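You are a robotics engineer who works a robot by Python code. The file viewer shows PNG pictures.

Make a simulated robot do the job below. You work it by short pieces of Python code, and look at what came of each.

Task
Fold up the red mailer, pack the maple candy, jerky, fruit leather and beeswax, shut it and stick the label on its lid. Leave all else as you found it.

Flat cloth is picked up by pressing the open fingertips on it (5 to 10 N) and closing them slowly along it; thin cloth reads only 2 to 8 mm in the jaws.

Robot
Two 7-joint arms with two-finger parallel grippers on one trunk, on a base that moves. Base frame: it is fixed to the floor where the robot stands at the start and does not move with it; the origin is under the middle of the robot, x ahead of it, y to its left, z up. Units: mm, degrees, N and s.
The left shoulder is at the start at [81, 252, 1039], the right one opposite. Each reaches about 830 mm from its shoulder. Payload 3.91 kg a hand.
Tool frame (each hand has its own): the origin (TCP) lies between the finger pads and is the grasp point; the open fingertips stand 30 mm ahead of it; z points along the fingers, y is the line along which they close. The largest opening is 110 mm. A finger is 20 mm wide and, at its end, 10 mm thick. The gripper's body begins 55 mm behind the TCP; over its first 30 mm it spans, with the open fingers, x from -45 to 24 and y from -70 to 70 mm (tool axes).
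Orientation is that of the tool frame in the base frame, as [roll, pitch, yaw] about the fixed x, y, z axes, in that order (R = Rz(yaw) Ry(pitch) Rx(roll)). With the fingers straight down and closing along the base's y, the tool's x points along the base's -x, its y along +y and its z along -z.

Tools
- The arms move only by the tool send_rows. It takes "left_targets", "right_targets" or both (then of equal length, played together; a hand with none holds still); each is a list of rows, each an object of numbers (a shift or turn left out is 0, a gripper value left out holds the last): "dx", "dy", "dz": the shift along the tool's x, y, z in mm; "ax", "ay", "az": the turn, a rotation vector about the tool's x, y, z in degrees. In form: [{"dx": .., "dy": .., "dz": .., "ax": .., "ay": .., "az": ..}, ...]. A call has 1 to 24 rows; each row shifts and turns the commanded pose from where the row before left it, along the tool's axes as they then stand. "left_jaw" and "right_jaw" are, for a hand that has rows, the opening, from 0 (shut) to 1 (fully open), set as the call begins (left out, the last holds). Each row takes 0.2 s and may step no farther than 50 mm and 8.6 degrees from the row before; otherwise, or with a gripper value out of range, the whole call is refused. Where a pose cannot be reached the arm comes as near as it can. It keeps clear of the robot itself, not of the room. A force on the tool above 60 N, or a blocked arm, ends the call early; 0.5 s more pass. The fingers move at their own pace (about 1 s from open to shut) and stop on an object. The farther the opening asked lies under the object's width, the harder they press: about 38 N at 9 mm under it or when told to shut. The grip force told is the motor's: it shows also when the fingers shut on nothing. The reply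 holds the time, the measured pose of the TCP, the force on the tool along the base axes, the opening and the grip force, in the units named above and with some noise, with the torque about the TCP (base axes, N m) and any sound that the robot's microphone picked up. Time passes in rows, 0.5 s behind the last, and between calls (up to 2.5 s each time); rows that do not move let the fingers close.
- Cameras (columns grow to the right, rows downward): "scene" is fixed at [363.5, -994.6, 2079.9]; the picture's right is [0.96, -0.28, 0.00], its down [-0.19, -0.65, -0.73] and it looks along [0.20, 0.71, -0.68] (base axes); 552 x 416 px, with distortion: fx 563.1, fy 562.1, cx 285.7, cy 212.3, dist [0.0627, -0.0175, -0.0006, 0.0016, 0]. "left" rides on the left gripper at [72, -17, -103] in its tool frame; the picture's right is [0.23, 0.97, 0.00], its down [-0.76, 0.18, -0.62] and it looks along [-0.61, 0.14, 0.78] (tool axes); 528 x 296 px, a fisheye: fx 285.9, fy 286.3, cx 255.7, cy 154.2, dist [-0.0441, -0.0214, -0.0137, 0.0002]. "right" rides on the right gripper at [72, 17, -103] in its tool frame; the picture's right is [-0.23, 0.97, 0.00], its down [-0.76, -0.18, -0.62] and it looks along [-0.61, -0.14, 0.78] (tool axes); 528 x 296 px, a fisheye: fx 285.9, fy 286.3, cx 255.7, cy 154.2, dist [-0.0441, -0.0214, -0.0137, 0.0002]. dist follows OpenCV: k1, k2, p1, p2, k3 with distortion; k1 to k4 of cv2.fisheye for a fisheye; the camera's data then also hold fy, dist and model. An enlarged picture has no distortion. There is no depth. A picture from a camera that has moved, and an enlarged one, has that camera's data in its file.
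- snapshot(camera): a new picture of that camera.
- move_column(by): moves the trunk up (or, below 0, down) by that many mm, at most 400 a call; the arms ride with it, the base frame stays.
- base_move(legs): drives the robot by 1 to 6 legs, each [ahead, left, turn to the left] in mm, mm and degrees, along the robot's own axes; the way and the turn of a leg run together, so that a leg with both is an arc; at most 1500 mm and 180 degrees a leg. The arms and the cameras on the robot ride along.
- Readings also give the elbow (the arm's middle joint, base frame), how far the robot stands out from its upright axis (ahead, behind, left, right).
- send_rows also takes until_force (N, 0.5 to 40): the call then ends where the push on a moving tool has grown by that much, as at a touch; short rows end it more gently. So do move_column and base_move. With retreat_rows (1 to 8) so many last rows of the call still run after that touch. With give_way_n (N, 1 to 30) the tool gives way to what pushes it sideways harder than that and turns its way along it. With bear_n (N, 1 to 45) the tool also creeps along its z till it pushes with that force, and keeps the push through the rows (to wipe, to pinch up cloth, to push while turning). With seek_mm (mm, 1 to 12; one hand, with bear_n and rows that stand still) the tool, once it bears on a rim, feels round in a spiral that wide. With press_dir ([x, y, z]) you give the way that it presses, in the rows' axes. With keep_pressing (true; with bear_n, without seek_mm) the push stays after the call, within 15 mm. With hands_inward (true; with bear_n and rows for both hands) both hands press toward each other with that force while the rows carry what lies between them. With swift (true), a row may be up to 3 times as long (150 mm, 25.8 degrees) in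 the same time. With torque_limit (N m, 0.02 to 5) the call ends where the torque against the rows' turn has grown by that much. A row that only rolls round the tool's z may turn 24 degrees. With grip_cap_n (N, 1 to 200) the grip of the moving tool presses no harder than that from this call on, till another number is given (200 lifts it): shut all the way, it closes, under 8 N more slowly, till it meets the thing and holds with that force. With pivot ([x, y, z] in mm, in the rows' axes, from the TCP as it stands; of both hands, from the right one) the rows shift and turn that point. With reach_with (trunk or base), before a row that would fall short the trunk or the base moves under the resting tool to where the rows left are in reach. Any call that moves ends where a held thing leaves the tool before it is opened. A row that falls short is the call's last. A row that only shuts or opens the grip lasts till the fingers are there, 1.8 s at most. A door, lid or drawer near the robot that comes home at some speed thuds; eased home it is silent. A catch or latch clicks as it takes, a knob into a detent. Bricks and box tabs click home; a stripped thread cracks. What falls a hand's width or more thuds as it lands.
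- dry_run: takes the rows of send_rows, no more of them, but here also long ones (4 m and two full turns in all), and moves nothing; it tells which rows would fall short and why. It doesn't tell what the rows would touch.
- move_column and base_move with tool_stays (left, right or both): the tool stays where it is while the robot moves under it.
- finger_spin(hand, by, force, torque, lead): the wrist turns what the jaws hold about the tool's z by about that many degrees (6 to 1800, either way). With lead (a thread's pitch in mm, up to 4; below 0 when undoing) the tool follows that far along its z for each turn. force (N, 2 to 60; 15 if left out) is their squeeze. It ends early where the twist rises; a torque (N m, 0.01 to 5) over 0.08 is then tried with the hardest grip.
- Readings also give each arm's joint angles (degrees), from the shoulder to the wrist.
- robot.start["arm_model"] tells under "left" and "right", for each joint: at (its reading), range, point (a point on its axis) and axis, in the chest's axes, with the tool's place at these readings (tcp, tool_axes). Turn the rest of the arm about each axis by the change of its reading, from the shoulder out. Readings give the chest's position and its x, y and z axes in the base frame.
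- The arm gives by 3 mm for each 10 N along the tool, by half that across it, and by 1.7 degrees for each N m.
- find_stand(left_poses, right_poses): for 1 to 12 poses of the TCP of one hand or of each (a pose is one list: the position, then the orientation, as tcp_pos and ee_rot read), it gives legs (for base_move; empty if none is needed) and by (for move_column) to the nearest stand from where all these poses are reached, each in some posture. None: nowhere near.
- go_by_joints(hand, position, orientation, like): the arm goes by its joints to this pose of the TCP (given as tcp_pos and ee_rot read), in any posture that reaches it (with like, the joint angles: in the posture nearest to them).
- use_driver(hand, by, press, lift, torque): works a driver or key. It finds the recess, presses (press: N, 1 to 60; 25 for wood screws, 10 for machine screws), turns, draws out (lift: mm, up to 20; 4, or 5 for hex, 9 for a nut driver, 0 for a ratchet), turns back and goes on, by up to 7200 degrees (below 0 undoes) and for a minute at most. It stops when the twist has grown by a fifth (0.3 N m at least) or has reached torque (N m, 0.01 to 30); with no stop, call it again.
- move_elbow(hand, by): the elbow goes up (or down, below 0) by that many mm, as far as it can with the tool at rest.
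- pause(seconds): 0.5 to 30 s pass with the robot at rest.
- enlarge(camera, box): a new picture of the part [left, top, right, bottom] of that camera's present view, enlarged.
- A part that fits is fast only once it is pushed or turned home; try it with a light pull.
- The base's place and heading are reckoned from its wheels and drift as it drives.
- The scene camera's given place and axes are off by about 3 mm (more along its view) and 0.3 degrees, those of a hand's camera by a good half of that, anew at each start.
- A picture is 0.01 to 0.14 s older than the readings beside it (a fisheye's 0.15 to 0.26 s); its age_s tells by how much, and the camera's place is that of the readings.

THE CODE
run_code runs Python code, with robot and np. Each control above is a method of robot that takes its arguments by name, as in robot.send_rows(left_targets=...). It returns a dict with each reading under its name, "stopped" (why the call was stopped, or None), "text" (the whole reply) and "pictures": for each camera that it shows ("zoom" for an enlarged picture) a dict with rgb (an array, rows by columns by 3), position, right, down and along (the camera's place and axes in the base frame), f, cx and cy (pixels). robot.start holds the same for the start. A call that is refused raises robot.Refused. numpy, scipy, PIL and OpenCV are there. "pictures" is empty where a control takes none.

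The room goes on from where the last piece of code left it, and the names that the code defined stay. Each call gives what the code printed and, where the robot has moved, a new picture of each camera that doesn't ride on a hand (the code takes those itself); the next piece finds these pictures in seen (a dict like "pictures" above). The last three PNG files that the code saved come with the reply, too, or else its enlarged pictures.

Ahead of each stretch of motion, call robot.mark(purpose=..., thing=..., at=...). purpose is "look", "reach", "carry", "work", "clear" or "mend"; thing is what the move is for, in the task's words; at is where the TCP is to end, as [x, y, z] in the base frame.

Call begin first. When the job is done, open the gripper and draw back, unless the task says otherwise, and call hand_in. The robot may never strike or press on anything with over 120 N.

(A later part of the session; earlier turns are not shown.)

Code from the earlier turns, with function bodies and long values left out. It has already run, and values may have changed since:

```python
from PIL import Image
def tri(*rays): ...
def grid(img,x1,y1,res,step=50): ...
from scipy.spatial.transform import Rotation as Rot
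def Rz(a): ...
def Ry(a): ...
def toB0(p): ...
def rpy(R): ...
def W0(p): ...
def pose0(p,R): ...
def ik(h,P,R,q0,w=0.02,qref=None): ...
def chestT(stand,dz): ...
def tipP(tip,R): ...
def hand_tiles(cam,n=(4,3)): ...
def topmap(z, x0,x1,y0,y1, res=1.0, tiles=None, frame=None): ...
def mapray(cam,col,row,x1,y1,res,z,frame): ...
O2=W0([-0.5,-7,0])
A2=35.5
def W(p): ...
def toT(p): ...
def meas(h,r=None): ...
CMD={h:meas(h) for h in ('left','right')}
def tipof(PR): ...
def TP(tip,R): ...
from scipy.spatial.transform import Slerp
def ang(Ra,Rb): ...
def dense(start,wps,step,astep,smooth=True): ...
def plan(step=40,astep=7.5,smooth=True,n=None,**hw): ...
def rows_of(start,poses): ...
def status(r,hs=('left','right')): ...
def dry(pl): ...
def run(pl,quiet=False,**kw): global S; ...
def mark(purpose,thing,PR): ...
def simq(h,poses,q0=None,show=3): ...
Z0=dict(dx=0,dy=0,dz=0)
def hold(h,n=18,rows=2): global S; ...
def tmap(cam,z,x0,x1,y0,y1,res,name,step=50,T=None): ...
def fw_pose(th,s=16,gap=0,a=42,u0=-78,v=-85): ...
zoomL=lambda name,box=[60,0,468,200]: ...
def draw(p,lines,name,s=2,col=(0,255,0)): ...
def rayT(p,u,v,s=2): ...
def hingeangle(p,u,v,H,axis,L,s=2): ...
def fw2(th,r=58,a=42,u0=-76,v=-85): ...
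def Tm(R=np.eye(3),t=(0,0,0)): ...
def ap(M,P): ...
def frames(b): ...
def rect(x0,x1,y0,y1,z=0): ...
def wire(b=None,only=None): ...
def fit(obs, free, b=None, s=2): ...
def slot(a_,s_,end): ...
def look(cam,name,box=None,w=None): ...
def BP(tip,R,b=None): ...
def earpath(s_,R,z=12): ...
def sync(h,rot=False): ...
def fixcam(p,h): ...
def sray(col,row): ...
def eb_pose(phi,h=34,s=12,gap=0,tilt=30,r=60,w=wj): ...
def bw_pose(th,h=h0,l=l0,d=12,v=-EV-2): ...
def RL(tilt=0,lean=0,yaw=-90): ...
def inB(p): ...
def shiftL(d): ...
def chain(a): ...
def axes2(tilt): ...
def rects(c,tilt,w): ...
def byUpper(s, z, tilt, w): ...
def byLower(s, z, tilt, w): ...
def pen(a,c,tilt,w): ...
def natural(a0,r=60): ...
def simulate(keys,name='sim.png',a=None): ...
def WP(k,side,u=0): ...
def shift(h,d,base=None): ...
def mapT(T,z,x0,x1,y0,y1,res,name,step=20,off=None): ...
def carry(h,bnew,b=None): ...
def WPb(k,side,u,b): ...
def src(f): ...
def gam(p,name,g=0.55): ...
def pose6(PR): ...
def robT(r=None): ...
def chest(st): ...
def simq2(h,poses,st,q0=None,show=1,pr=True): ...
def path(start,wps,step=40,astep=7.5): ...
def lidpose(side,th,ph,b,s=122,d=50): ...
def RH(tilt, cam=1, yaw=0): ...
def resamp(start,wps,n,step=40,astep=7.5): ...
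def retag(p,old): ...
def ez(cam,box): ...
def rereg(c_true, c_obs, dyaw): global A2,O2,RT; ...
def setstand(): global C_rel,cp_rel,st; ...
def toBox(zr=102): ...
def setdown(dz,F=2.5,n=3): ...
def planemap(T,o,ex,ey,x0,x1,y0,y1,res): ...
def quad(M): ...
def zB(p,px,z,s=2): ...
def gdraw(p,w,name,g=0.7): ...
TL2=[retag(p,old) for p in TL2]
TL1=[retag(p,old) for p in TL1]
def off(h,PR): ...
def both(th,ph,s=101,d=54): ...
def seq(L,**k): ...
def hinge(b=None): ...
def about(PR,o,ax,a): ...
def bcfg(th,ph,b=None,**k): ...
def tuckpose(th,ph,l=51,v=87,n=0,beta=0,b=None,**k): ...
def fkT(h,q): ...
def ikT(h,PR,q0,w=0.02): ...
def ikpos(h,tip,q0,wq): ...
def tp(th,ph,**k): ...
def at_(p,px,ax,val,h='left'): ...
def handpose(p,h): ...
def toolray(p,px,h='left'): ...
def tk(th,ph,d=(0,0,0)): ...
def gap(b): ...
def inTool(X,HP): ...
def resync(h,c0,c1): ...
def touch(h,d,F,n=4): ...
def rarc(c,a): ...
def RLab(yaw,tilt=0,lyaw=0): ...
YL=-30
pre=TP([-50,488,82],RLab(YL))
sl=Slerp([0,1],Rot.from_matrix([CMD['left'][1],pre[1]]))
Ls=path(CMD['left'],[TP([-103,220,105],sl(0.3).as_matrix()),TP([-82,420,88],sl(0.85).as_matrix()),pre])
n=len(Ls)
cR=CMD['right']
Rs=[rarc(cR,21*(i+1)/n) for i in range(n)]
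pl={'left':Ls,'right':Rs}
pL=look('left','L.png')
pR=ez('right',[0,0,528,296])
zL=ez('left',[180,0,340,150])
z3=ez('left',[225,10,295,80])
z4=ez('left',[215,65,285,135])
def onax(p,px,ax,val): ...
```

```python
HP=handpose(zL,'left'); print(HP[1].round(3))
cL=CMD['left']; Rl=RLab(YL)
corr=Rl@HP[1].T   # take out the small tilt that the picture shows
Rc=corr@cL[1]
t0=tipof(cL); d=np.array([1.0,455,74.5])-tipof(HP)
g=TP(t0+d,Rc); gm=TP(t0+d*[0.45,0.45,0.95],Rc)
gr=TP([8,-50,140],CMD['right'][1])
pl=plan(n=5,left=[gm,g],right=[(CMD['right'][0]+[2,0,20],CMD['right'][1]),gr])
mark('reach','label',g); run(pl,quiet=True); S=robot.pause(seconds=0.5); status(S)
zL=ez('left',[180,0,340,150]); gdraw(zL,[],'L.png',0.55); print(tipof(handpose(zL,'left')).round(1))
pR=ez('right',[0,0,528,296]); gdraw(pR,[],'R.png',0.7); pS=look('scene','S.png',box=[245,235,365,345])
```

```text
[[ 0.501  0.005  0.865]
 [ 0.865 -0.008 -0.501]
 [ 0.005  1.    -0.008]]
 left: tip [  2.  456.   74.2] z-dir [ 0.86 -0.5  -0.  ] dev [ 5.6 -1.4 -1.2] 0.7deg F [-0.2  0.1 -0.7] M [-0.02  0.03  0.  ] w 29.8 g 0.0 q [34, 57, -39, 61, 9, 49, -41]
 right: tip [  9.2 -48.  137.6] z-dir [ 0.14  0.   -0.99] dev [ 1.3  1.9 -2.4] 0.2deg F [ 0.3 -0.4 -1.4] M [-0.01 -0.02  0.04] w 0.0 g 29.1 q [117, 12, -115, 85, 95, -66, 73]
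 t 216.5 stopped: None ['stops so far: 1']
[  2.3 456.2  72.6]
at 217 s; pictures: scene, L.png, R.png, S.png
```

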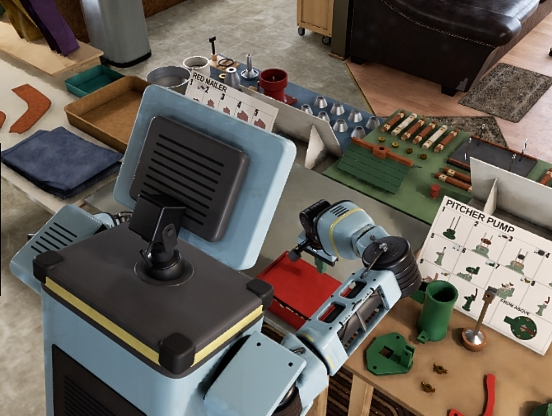

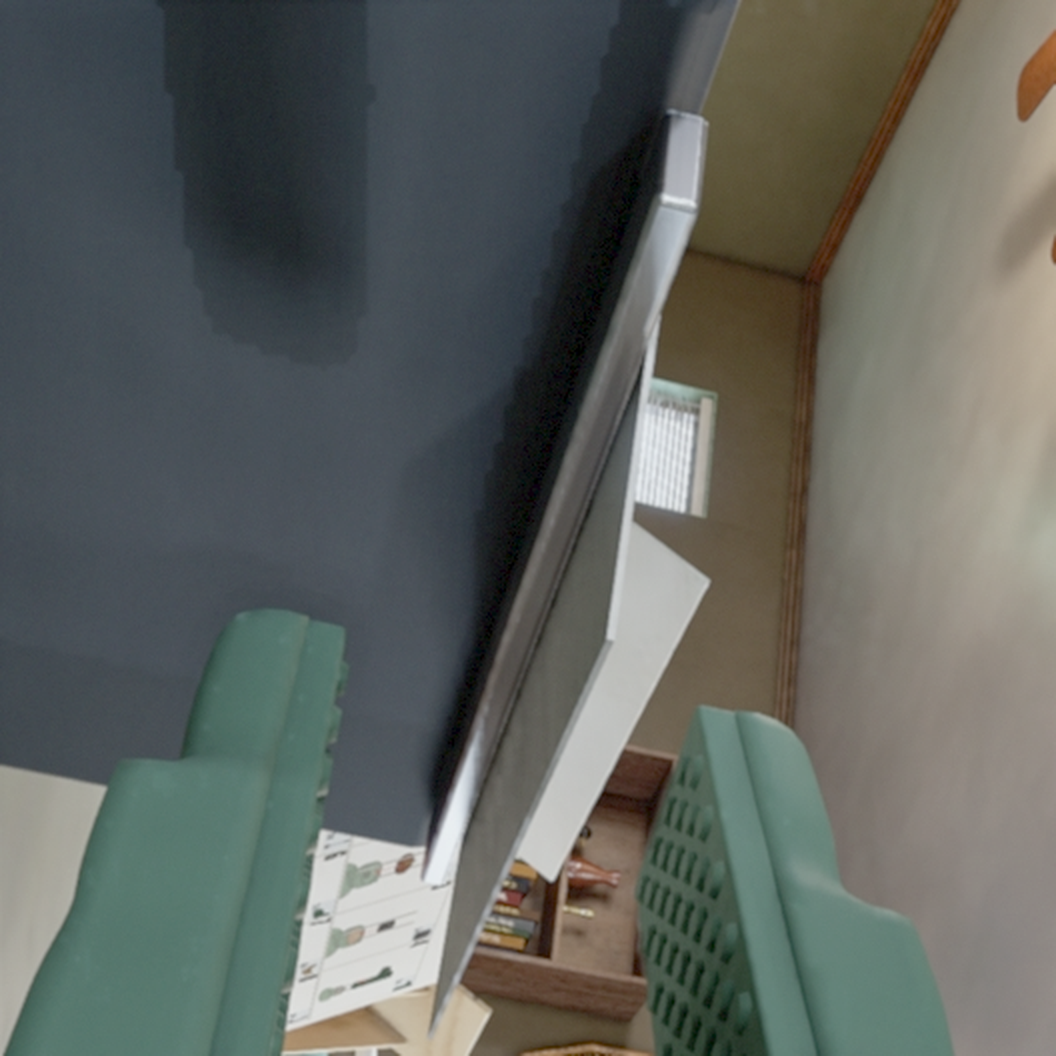

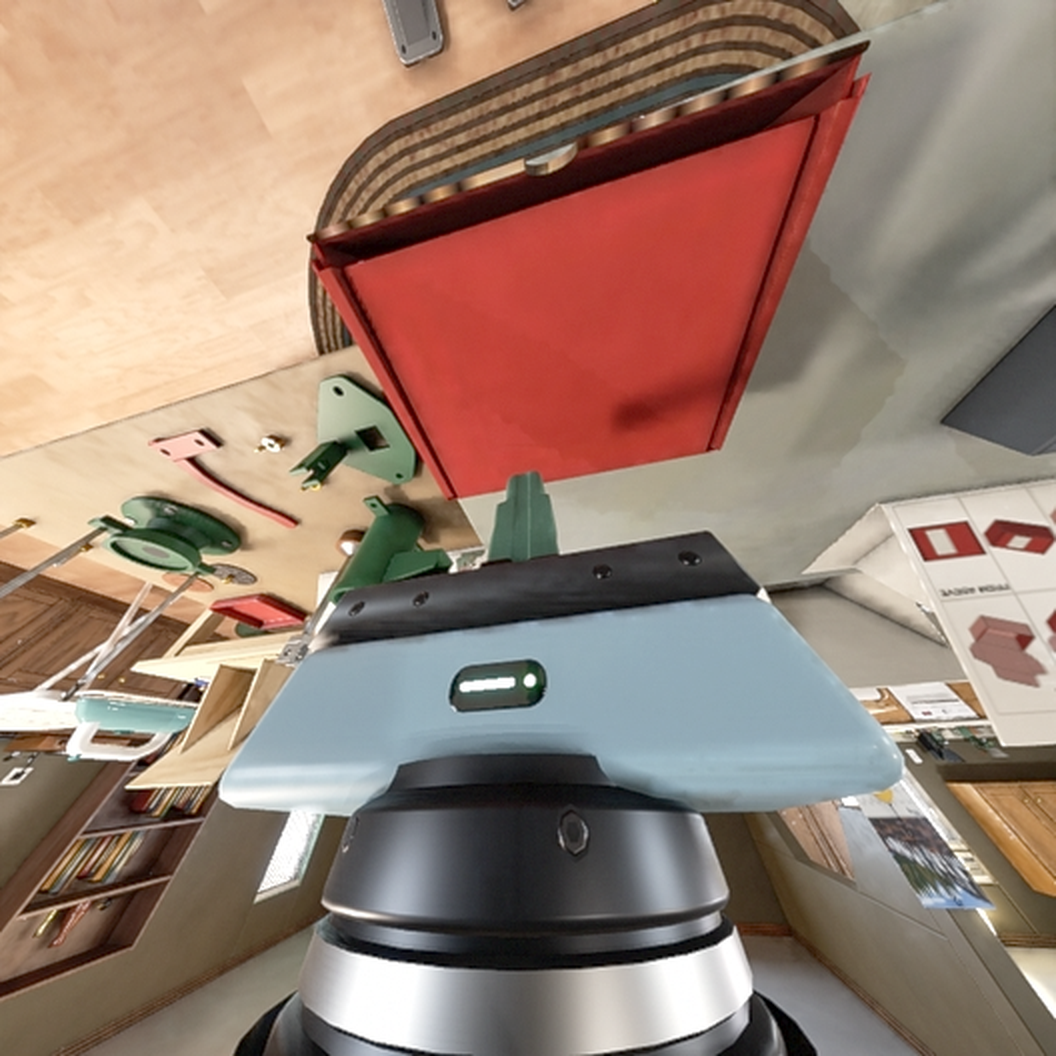

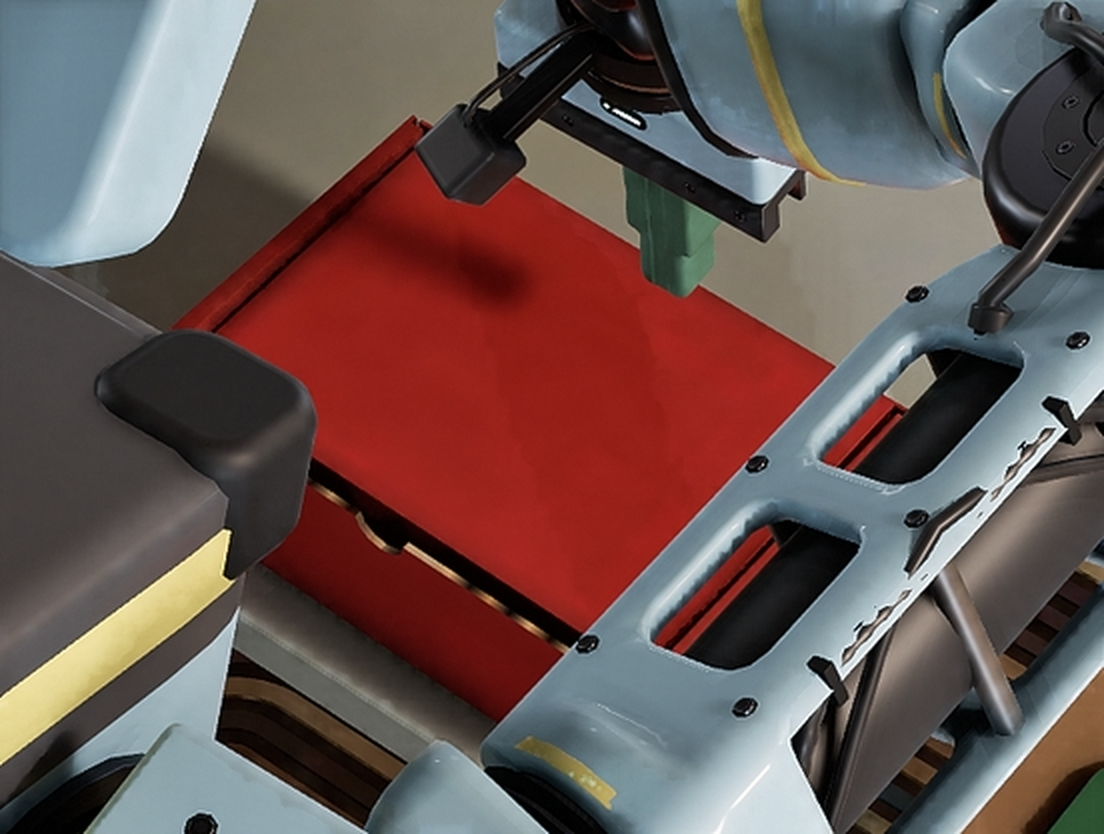

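```python
for y in (0,1,2,3):
    A_=at_(zL,(611,640),1,y); B_=at_(zL,(431,1035),1,y); print(y,A_,B_,np.linalg.norm(A_-B_).round(1),'ang',np.degrees(np.arctan2(A_[2]-B_[2],A_[0]-B_[0])).round(1),'bar',at_(zL,(698,208),1,y-0.5),at_(zL,(445,883),1,y-0.5))
TR=[ez('right',[0,0,528,296]),ez('right',[130,0,330,130]),ez('right',[280,0,480,130])]; TR.sort(key=lambda p:p['f'])
m=topmap(O2[2]+81,-135,65,-150,130,0.25,TR,(O2,A2)); m=(255*(m/255.)**0.7).astype(np.uint8); Image.fromarray(grid(m,65,130,0.25,20)).save('m.png'); print(rayT(pR,1,1)[0])
```

```text
0 [28.2  0.  -3.3] [-35.    0.   34.2] 73.5 ang -30.7 bar [51.6 -0.5  7.3] [-27.7  -0.5  52.8]
1 [25.8  1.   2.4] [-41.1   1.   42.1] 77.8 ang -30.7 bar [50.6  0.5 13.8] [-33.6   0.5  62.1]
2 [23.4  2.   8.1] [-47.2   2.   50.1] 82.1 ang -30.7 bar [49.5  1.5 20.3] [-39.5   1.5  71.4]
3 [21.   3.  13.8] [-53.4   3.   58. ] 86.5 ang -30.7 bar [48.5  2.5 26.9] [-45.3   2.5  80.7]
[-84.58762175 -32.15142    261.63640842]
at 217 s; pictures: m.png
```

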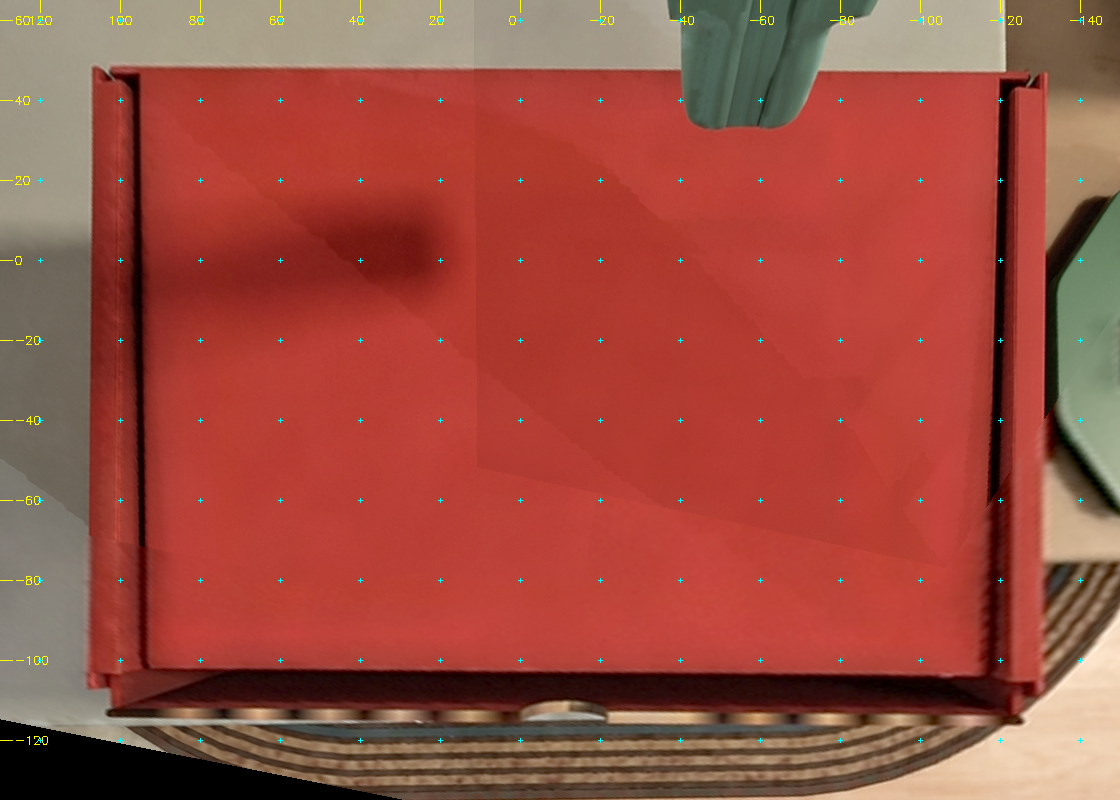

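```python
mark('work','label',(CMD['left'][0]+[-24,0,14],CMD['left'][1]))
S=robot.send_rows(left_targets=[Z0],left_jaw=0.0); status(S,('left',))
r=touch('left',[-24,0,14],14,n=3)
zL=ez('left',[150,0,370,170]); gdraw(zL,[],'L.png',0.55); pL=look('left','a.png')
```

```text
left: tip [3.000e-01 4.557e+02 7.500e+01] z-dir [ 0.86 -0.51  0.  ] dev [ 3.9 -1.6 -0.6] 0.8deg F [ 0.1 -0.3  3.2] M [ 0.06 -0.15  0.32] w 0.1 g 34.9 q [34, 57, -39, 61, 9, 49, -41]
 t 217.5 stopped: None ["left joints allow a turn about the tool's z of: [150.0, -230.0]", 'stops so far: 1']
 left: tip [-24.3 455.6  89.3] z-dir [ 0.86 -0.5  -0.  ] dev [ 3.2 -1.9 -0.1] 0.8deg F [ 0.2 -0.1  0.5] M [ 0.    0.   -0.03] w 0.4 g 34.6 q [26, 62, -35, 70, 13, 47, -44]
 right: tip [  7.8 -49.4 137.6] z-dir [ 0.14  0.   -0.99] dev [-0.1  0.6 -2.4] 0.2deg F [ 0.2  0.3 -1.4] M [0.   0.   0.02] w 0.0 g 29.5 q [117, 12, -115, 85, 95, -66, 73]
 t 219.0 stopped: None ["left joints allow a turn about the tool's z of: [160.0, -230.0]", 'stops so far: 1']
at 219 s; pictures: scene, L.png, a.png
```

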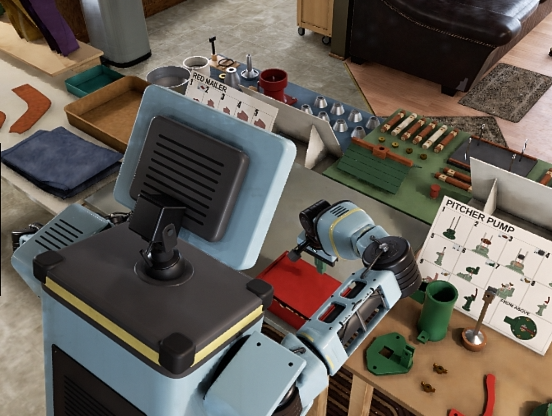

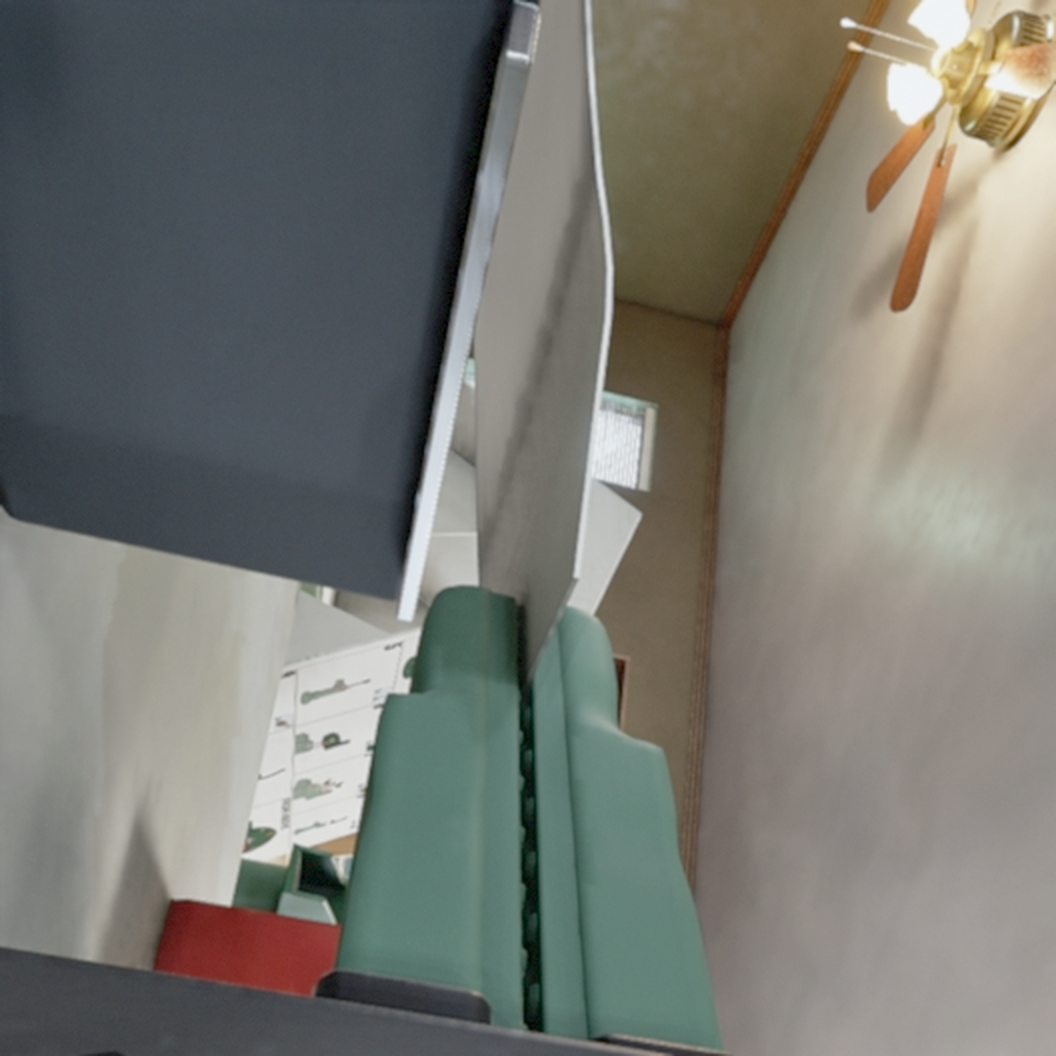

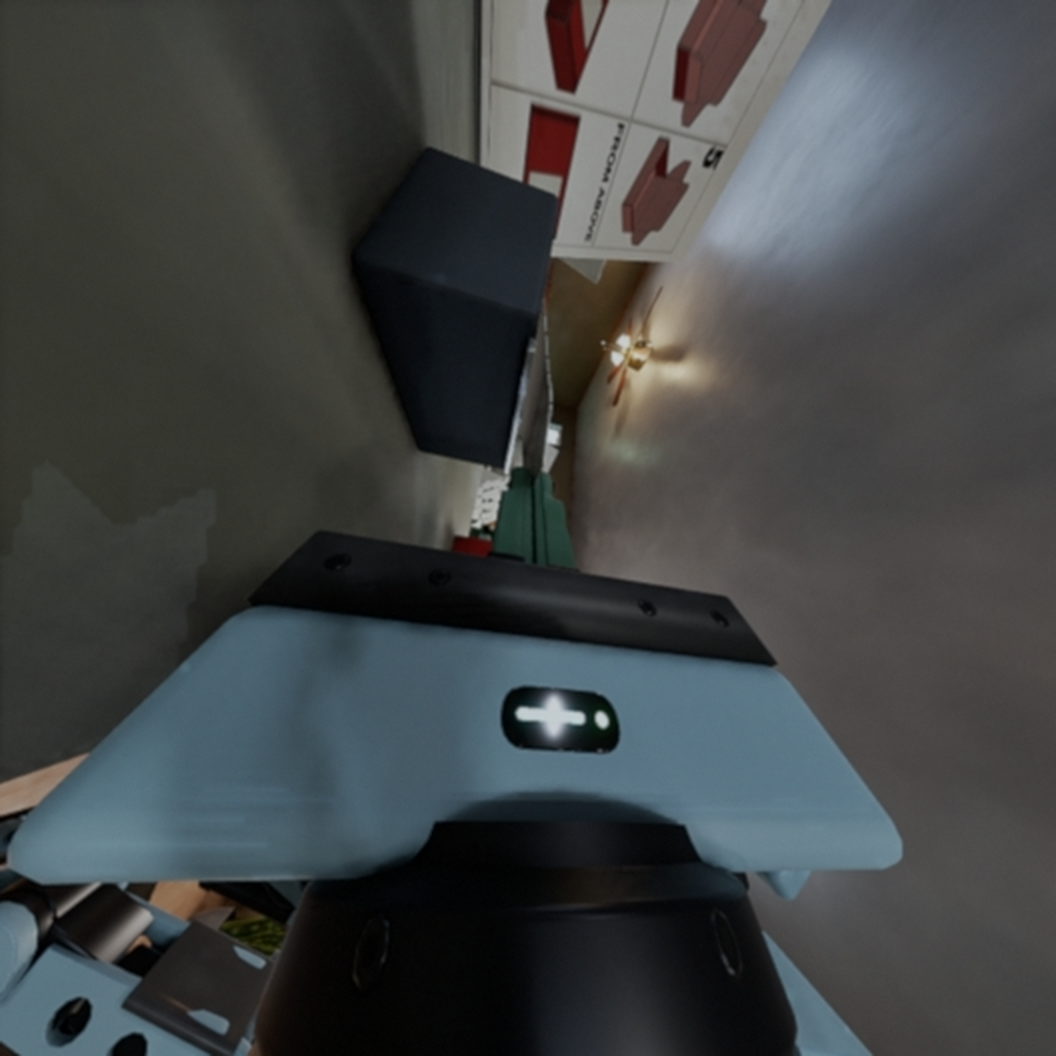

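```python
Rc=CMD['left'][1]
g=TP([-72,215,140],Rc); mark('carry','label',TP([-76,-40,105],Rc))
pl=plan(left=[TP([-45,450,128],Rc),TP([-62,380,142],Rc),g],step=30); dry(pl)
run(pl,quiet=True); S=robot.pause(seconds=0.5); status(S)
pL=ez('left',[0,0,528,296]); gdraw(pL,[],'a.png',0.6); zL=ez('left',[150,0,370,170]); gdraw(zL,[],'L.png',0.55); pR=ez('right',[0,0,528,296]); gdraw(pR,[],'R.png',0.7)
```

```text
dry 10 every row is in reach
 left: tip [-65.8 213.5 138. ] z-dir [ 0.86 -0.5  -0.  ] dev [ 6.3 -1.4 -1.7] 0.7deg F [ 0.4 -0.4  0.1] M [0.01 0.03 0.02] w 0.4 g 34.8 q [6, 48, -20, 116, 24, 5, -75]
 right: tip [  7.9 -49.3 137.5] z-dir [ 0.14  0.   -0.99] dev [ 0.   0.6 -2.5] 0.2deg F [-0.9  0.5 -0.1] M [-0.02 -0.01 -0.03] w 0.0 g 29.5 q [117, 12, -115, 85, 94, -66, 73]
 t 222.0 stopped: None ['stops so far: 1']
at 222 s; pictures: scene, a.png, L.png, R.png
```

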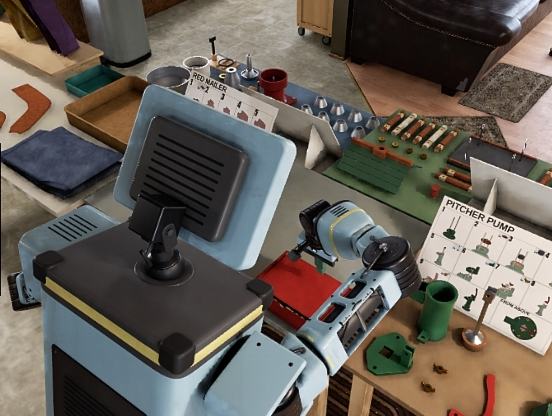

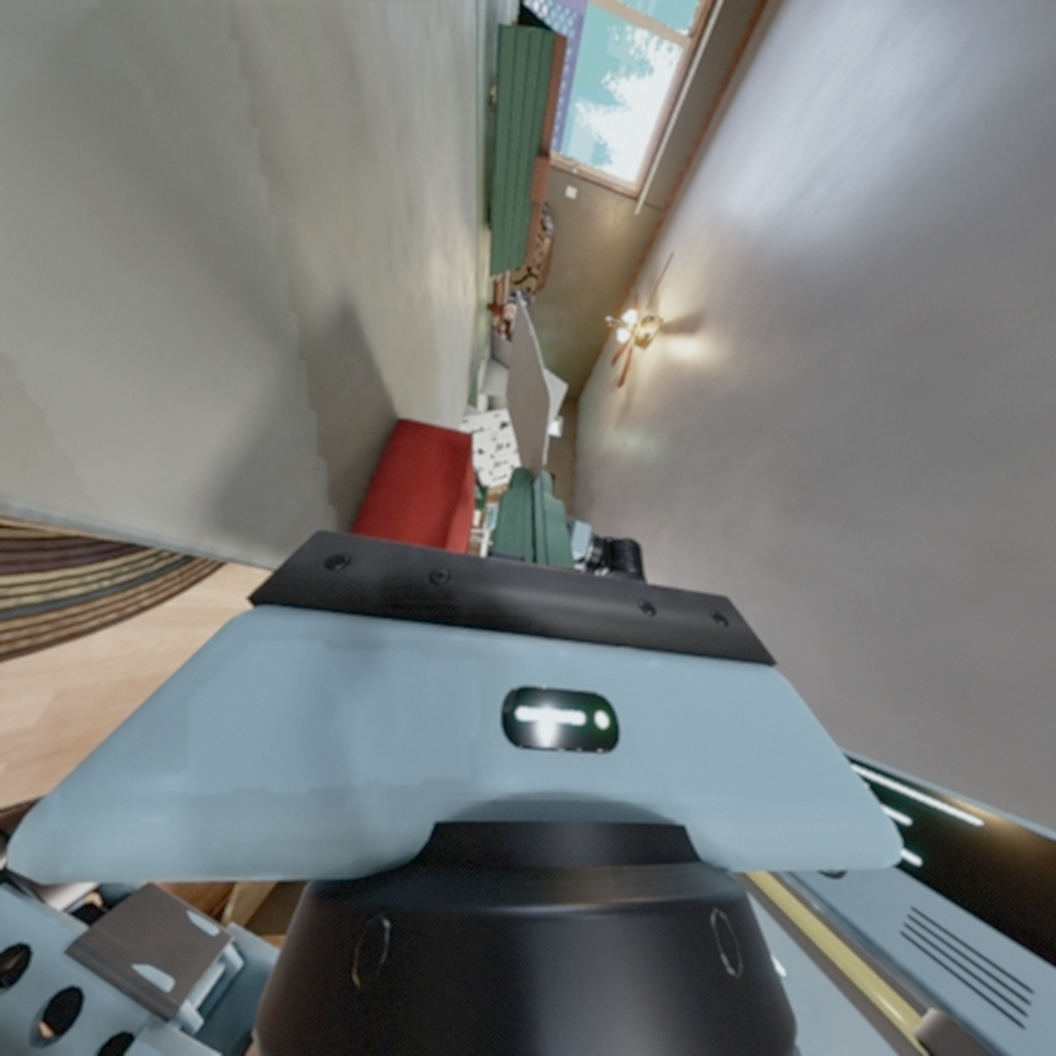

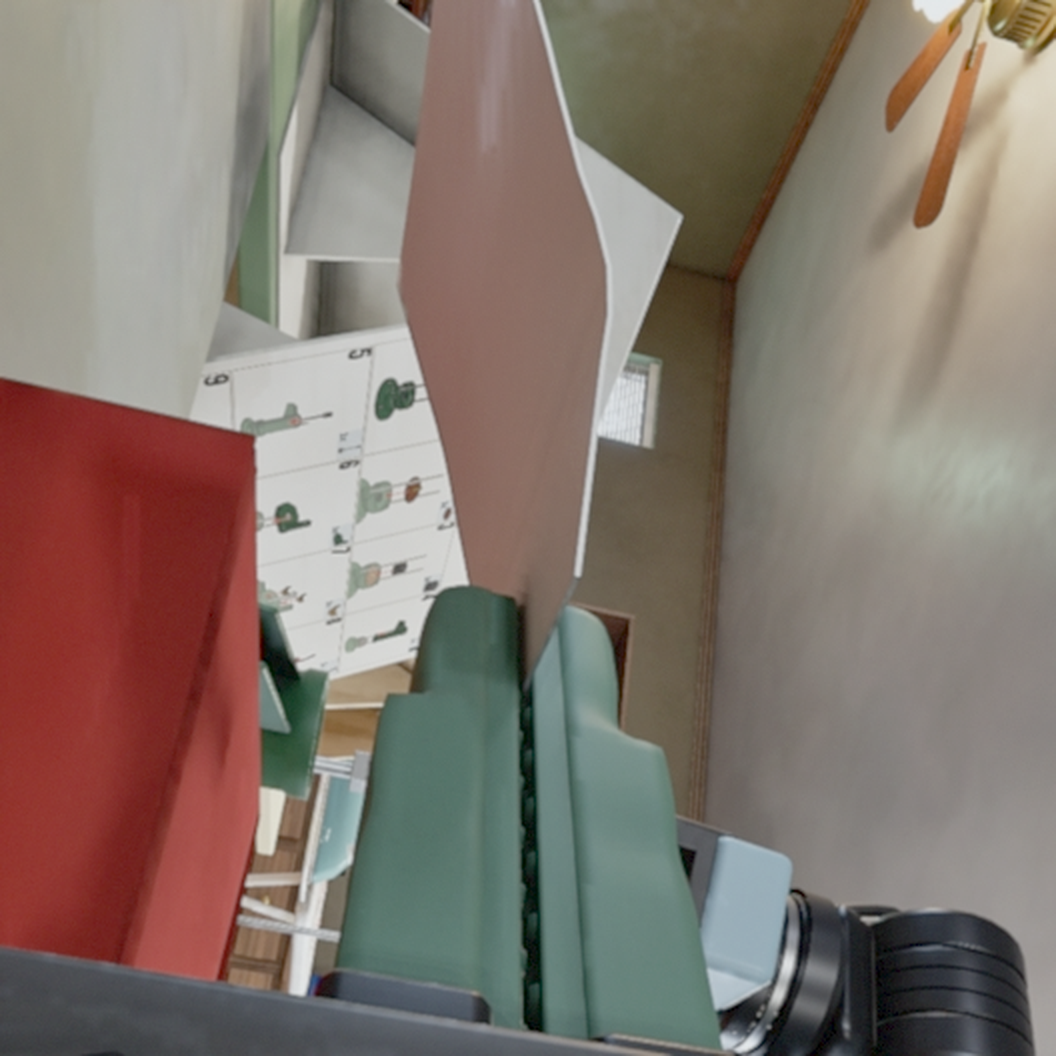

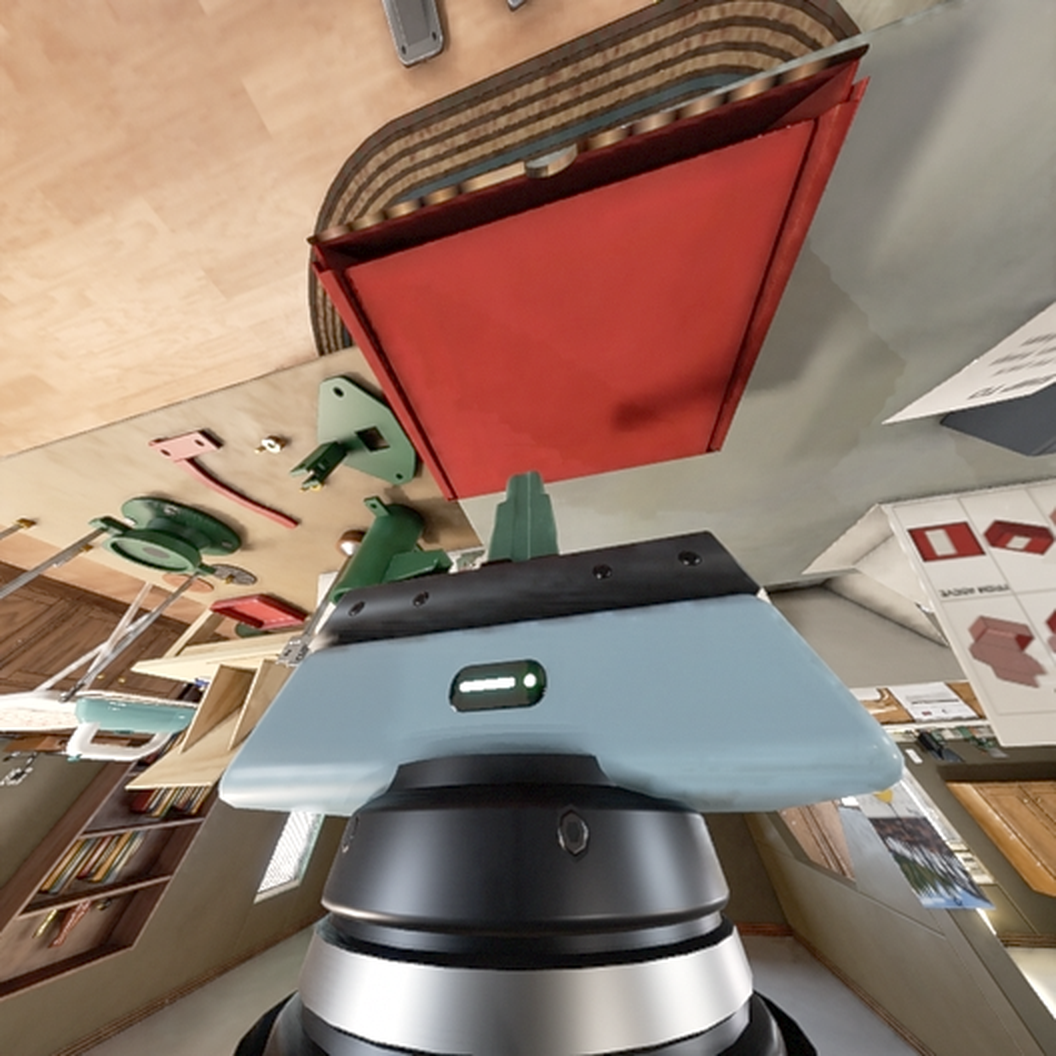

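```python
HP=handpose(zL,'left'); print('tip',tipof(HP).round(1))
print('far right corner',tri(rayT(zL,400,290),rayT(pR,884,423)))
A_=at_(zL,(578,576),1,0); print('front-left in tool',A_, 'edge at finger',at_(zL,(528,678),0,10))
Aw=HP[0]+HP[1]@A_; print(Aw.round(1))
for p,px in ((zL,(608,300)),(zL,(600,235)),(zL,(575,137)),(zL,(537,0)),(pL,(518,297))): print(onax(p,px,1,Aw[1]))
```

```text
tip [-65.5 213.9 137. ]
far right corner (array([ 28.1, 182.4, 111.2]), [0.7, 0.7])
front-left in tool [26.9  0.   0.3] edge at finger [10.  -0.5 10.1]
[-77.7 252.1 137. ]
[-42.  252.1 137. ]
[-32.9 252.1 135.3]
[-18.8 252.1 131.1]
[  2.6 252.1 124.4]
[ 34.4 252.1 110.5]
at 222 s; pictures: none, as the robot has not moved
```

```python
Rt=Rz(-1.5)@Ry(6)@Rc
g=TP([-79,-31,127],Rt)
pl=plan(left=[TP([-76,80,137],Rz(-0.7)@Ry(2)@Rc),g],step=32); 
r=robot.dry_run(left_targets=rows_of(CMD['left'],pl['left']+[TP([-83,-31,93],Rt),TP([-112,-20,93],Rt)])); print(r['text'])
if 'every row' in r['text']:
    mark('carry','label',TP([-76,-32,93],Rt)); run(pl,quiet=True); S=robot.pause(seconds=0.6); status(S); print(toT(S['left_elbow']).round(0))
    zL=ez('left',[130,0,390,170]); gdraw(zL,[],'L.png',0.55); pR=ez('right',[0,0,528,296]); zR=ez('right',[150,0,400,150]); gdraw(pR,[],'R.png',0.7)
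    TR=[pR,ez('right',[130,0,330,130]),ez('right',[280,0,480,130])]; TR.sort(key=lambda p:p['f'])
    m=topmap(O2[2]+90,-135,65,-150,130,0.25,TR,(O2,A2)); m=(255*(m/255.)**0.9).astype(np.uint8); Image.fromarray(grid(m,65,130,0.25,20)).save('m.png'); print(rayT(pR,1,1)[0],tipof(handpose(zL,'left')).round(1))
```

```text
every row is in reach
 left: tip [-75.9 -31.9 123. ] z-dir [ 0.85 -0.52 -0.09] dev [ 3.2 -0.9 -3.7] 0.6deg F [ 0.8  1.2 -1.1] M [-0.02 -0.05  0.  ] w 0.4 g 34.9 q [8, 6, -33, 116, 5, -21, -91]
 right: tip [  7.9 -49.3 137.5] z-dir [ 0.14  0.   -0.99] dev [ 0.   0.6 -2.5] 0.2deg F [ 0.4  0.4 -0.1] M [-0.03 -0.01 -0.02] w 0.0 g 29.5 q [116, 12, -116, 85, 94, -65, 73]
 t 224.6 stopped: None ['stops so far: 1']
[-528.  234.   88.]
[-85.74789143 -32.06930521 261.43640842] [-75.8 -31.2 122.3]
at 225 s; pictures: scene, L.png, R.png, m.png
```

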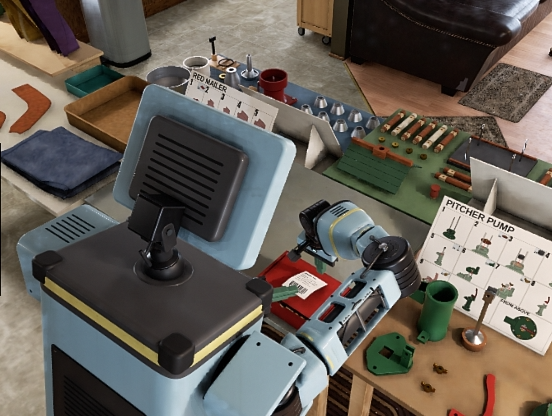

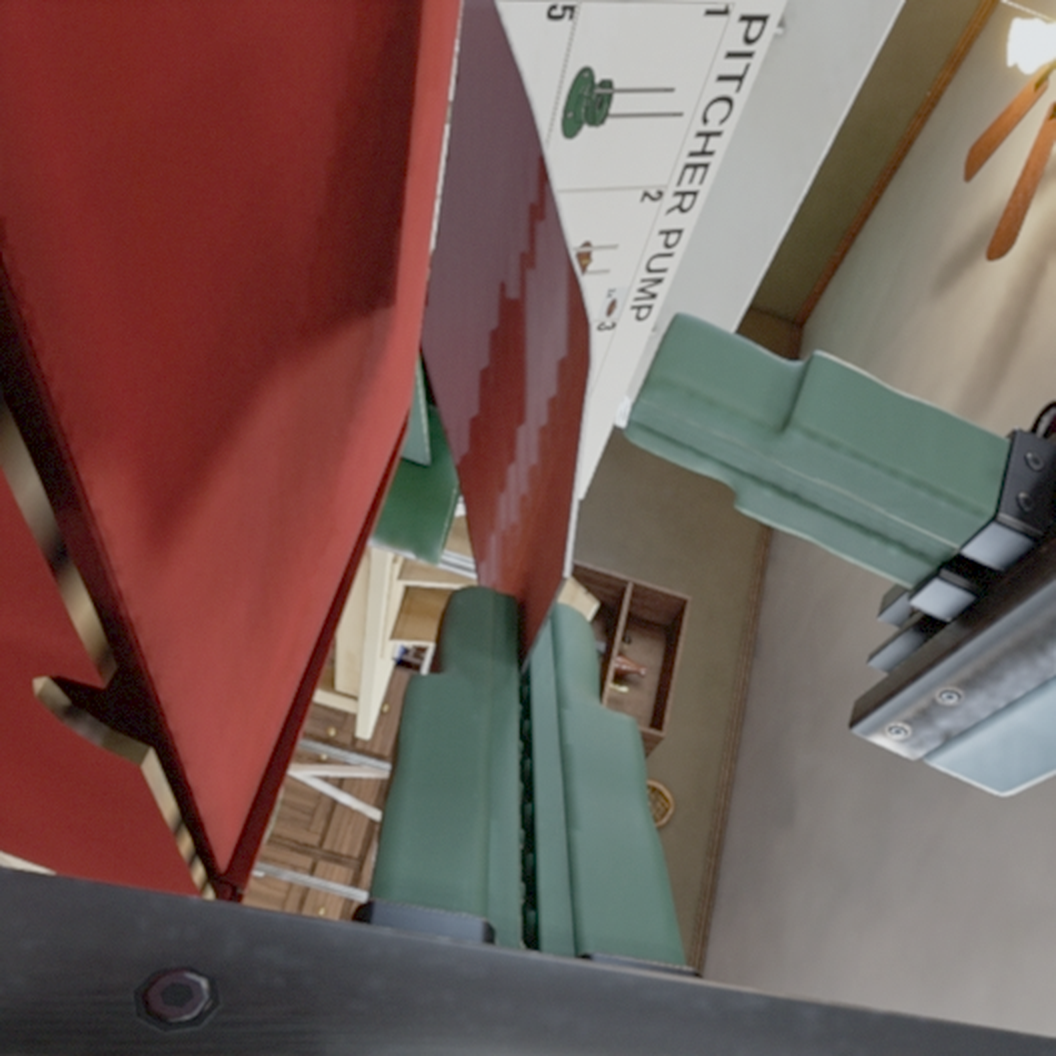

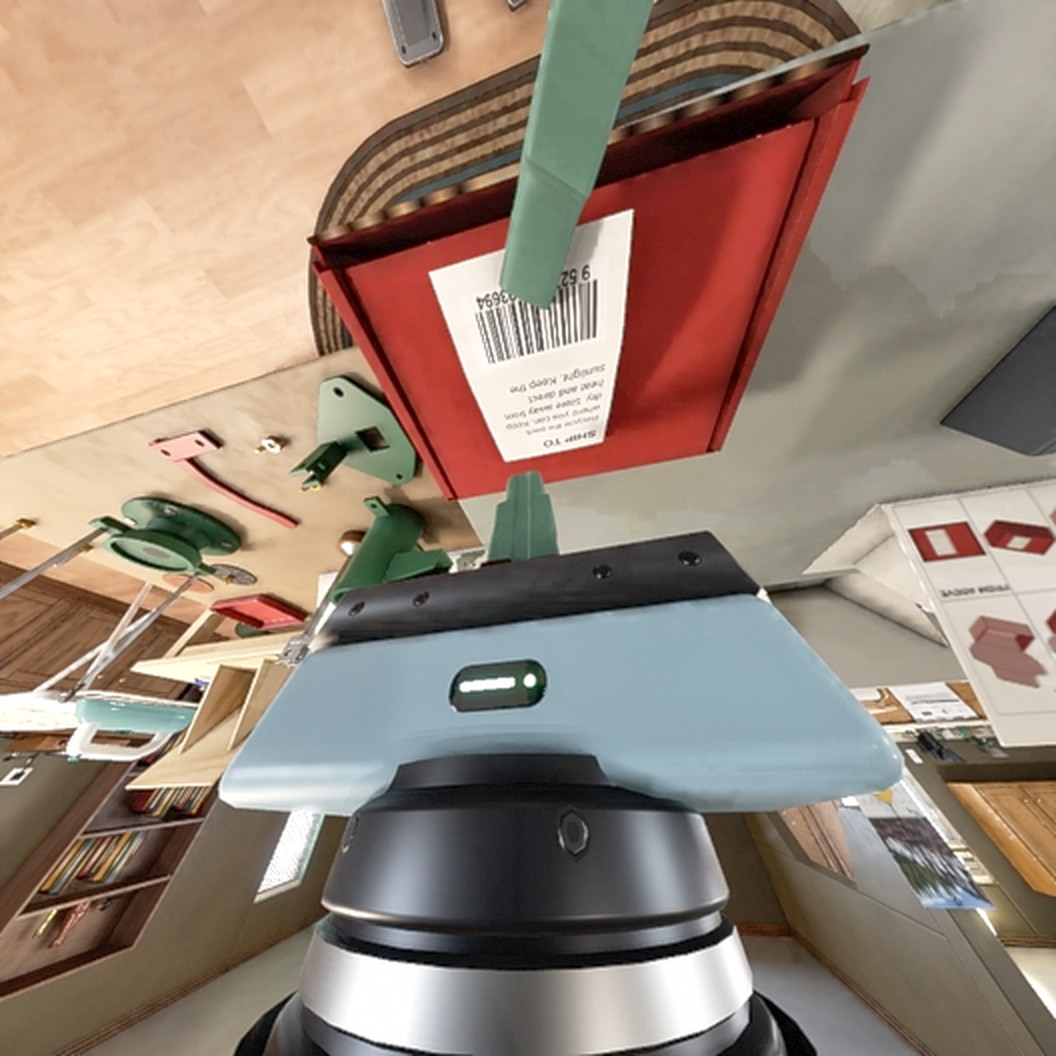

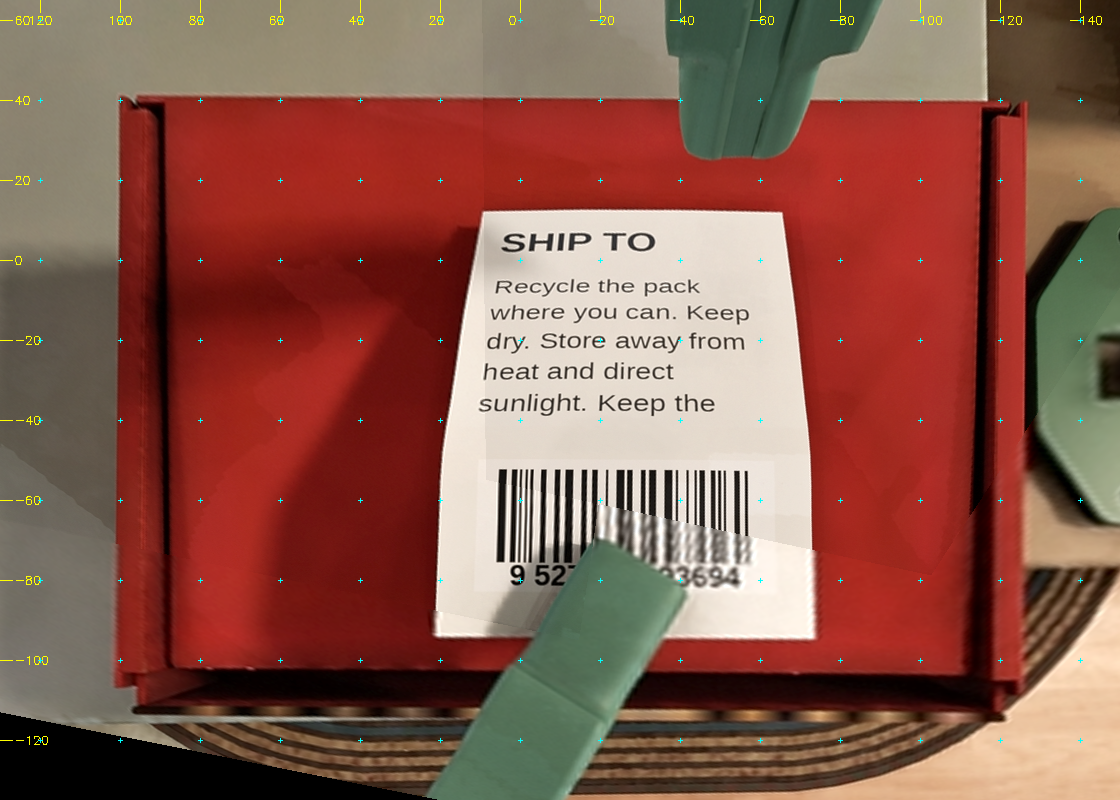

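```python
cL=CMD['left']; sh=lambda d:(cL[0]+np.array(d,float),cL[1])
wl=[sh([13.6,-3.8,-2.5]),sh([13.4,-3.8,-7]),sh([9.4,-3.8,-18]),sh([7.5,-3.8,-24.5]),sh([6.6,-3.8,-28.5])]
Ls=[sh([7,-2,-1])]+wl+[wl[-1]]
Rr=Rz(-0.3)@RL(0,8,0); gr=TP([30,-32.2,93],Rr)
Rs=resamp(CMD['right'],[TP([24,-37,122],Rr),gr],len(Ls))
mark('carry','label',Ls[-1]); run({'left':Ls,'right':Rs})
zL=ez('left',[130,0,390,170]); gdraw(zL,[],'L.png',0.55); pR=ez('right',[0,0,528,296])
TR=[pR,ez('right',[130,0,330,130]),ez('right',[280,0,480,130])]; TR.sort(key=lambda p:p['f'])
m=topmap(O2[2]+81,-135,65,-150,130,0.25,TR,(O2,A2)); m=(255*(m/255.)**0.9).astype(np.uint8); Image.fromarray(grid(m,65,130,0.25,20)).save('m.png'); print(rayT(pR,1,1)[0],tipof(handpose(zL,'left')).round(1))
```

```text
left: tip [-69.6 -35.3  93.8] z-dir [ 0.85 -0.52 -0.09] dev [ 2.8 -0.5 -4.4] 0.6deg F [-0.3  0.3  0.2] M [-0.01  0.01 -0.03] w 0.4 g 34.9 q [9, 6, -33, 110, 4, -16, -90]
 right: tip [ 30.3 -31.   89.6] z-dir [ 0.13  0.   -0.99] dev [ 0.5  1.1 -3.4] 0.4deg F [0.3 0.1 0.1] M [-0.02 -0.01  0.02] w 0.0 g 29.2 q [109, 7, -116, 73, 93, -64, 70]
 t 226.4 stopped: None ["left joints allow a turn about the tool's z of: [220.0, -40.0]", "right joints allow a turn about the tool's z of: [100.0, -240.0]", 'stops so far: 1']
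[-61.87968738 -11.52838674 213.14143879] [-71.3 -35.3  93.2]
at 226 s; pictures: scene, L.png, m.png
```

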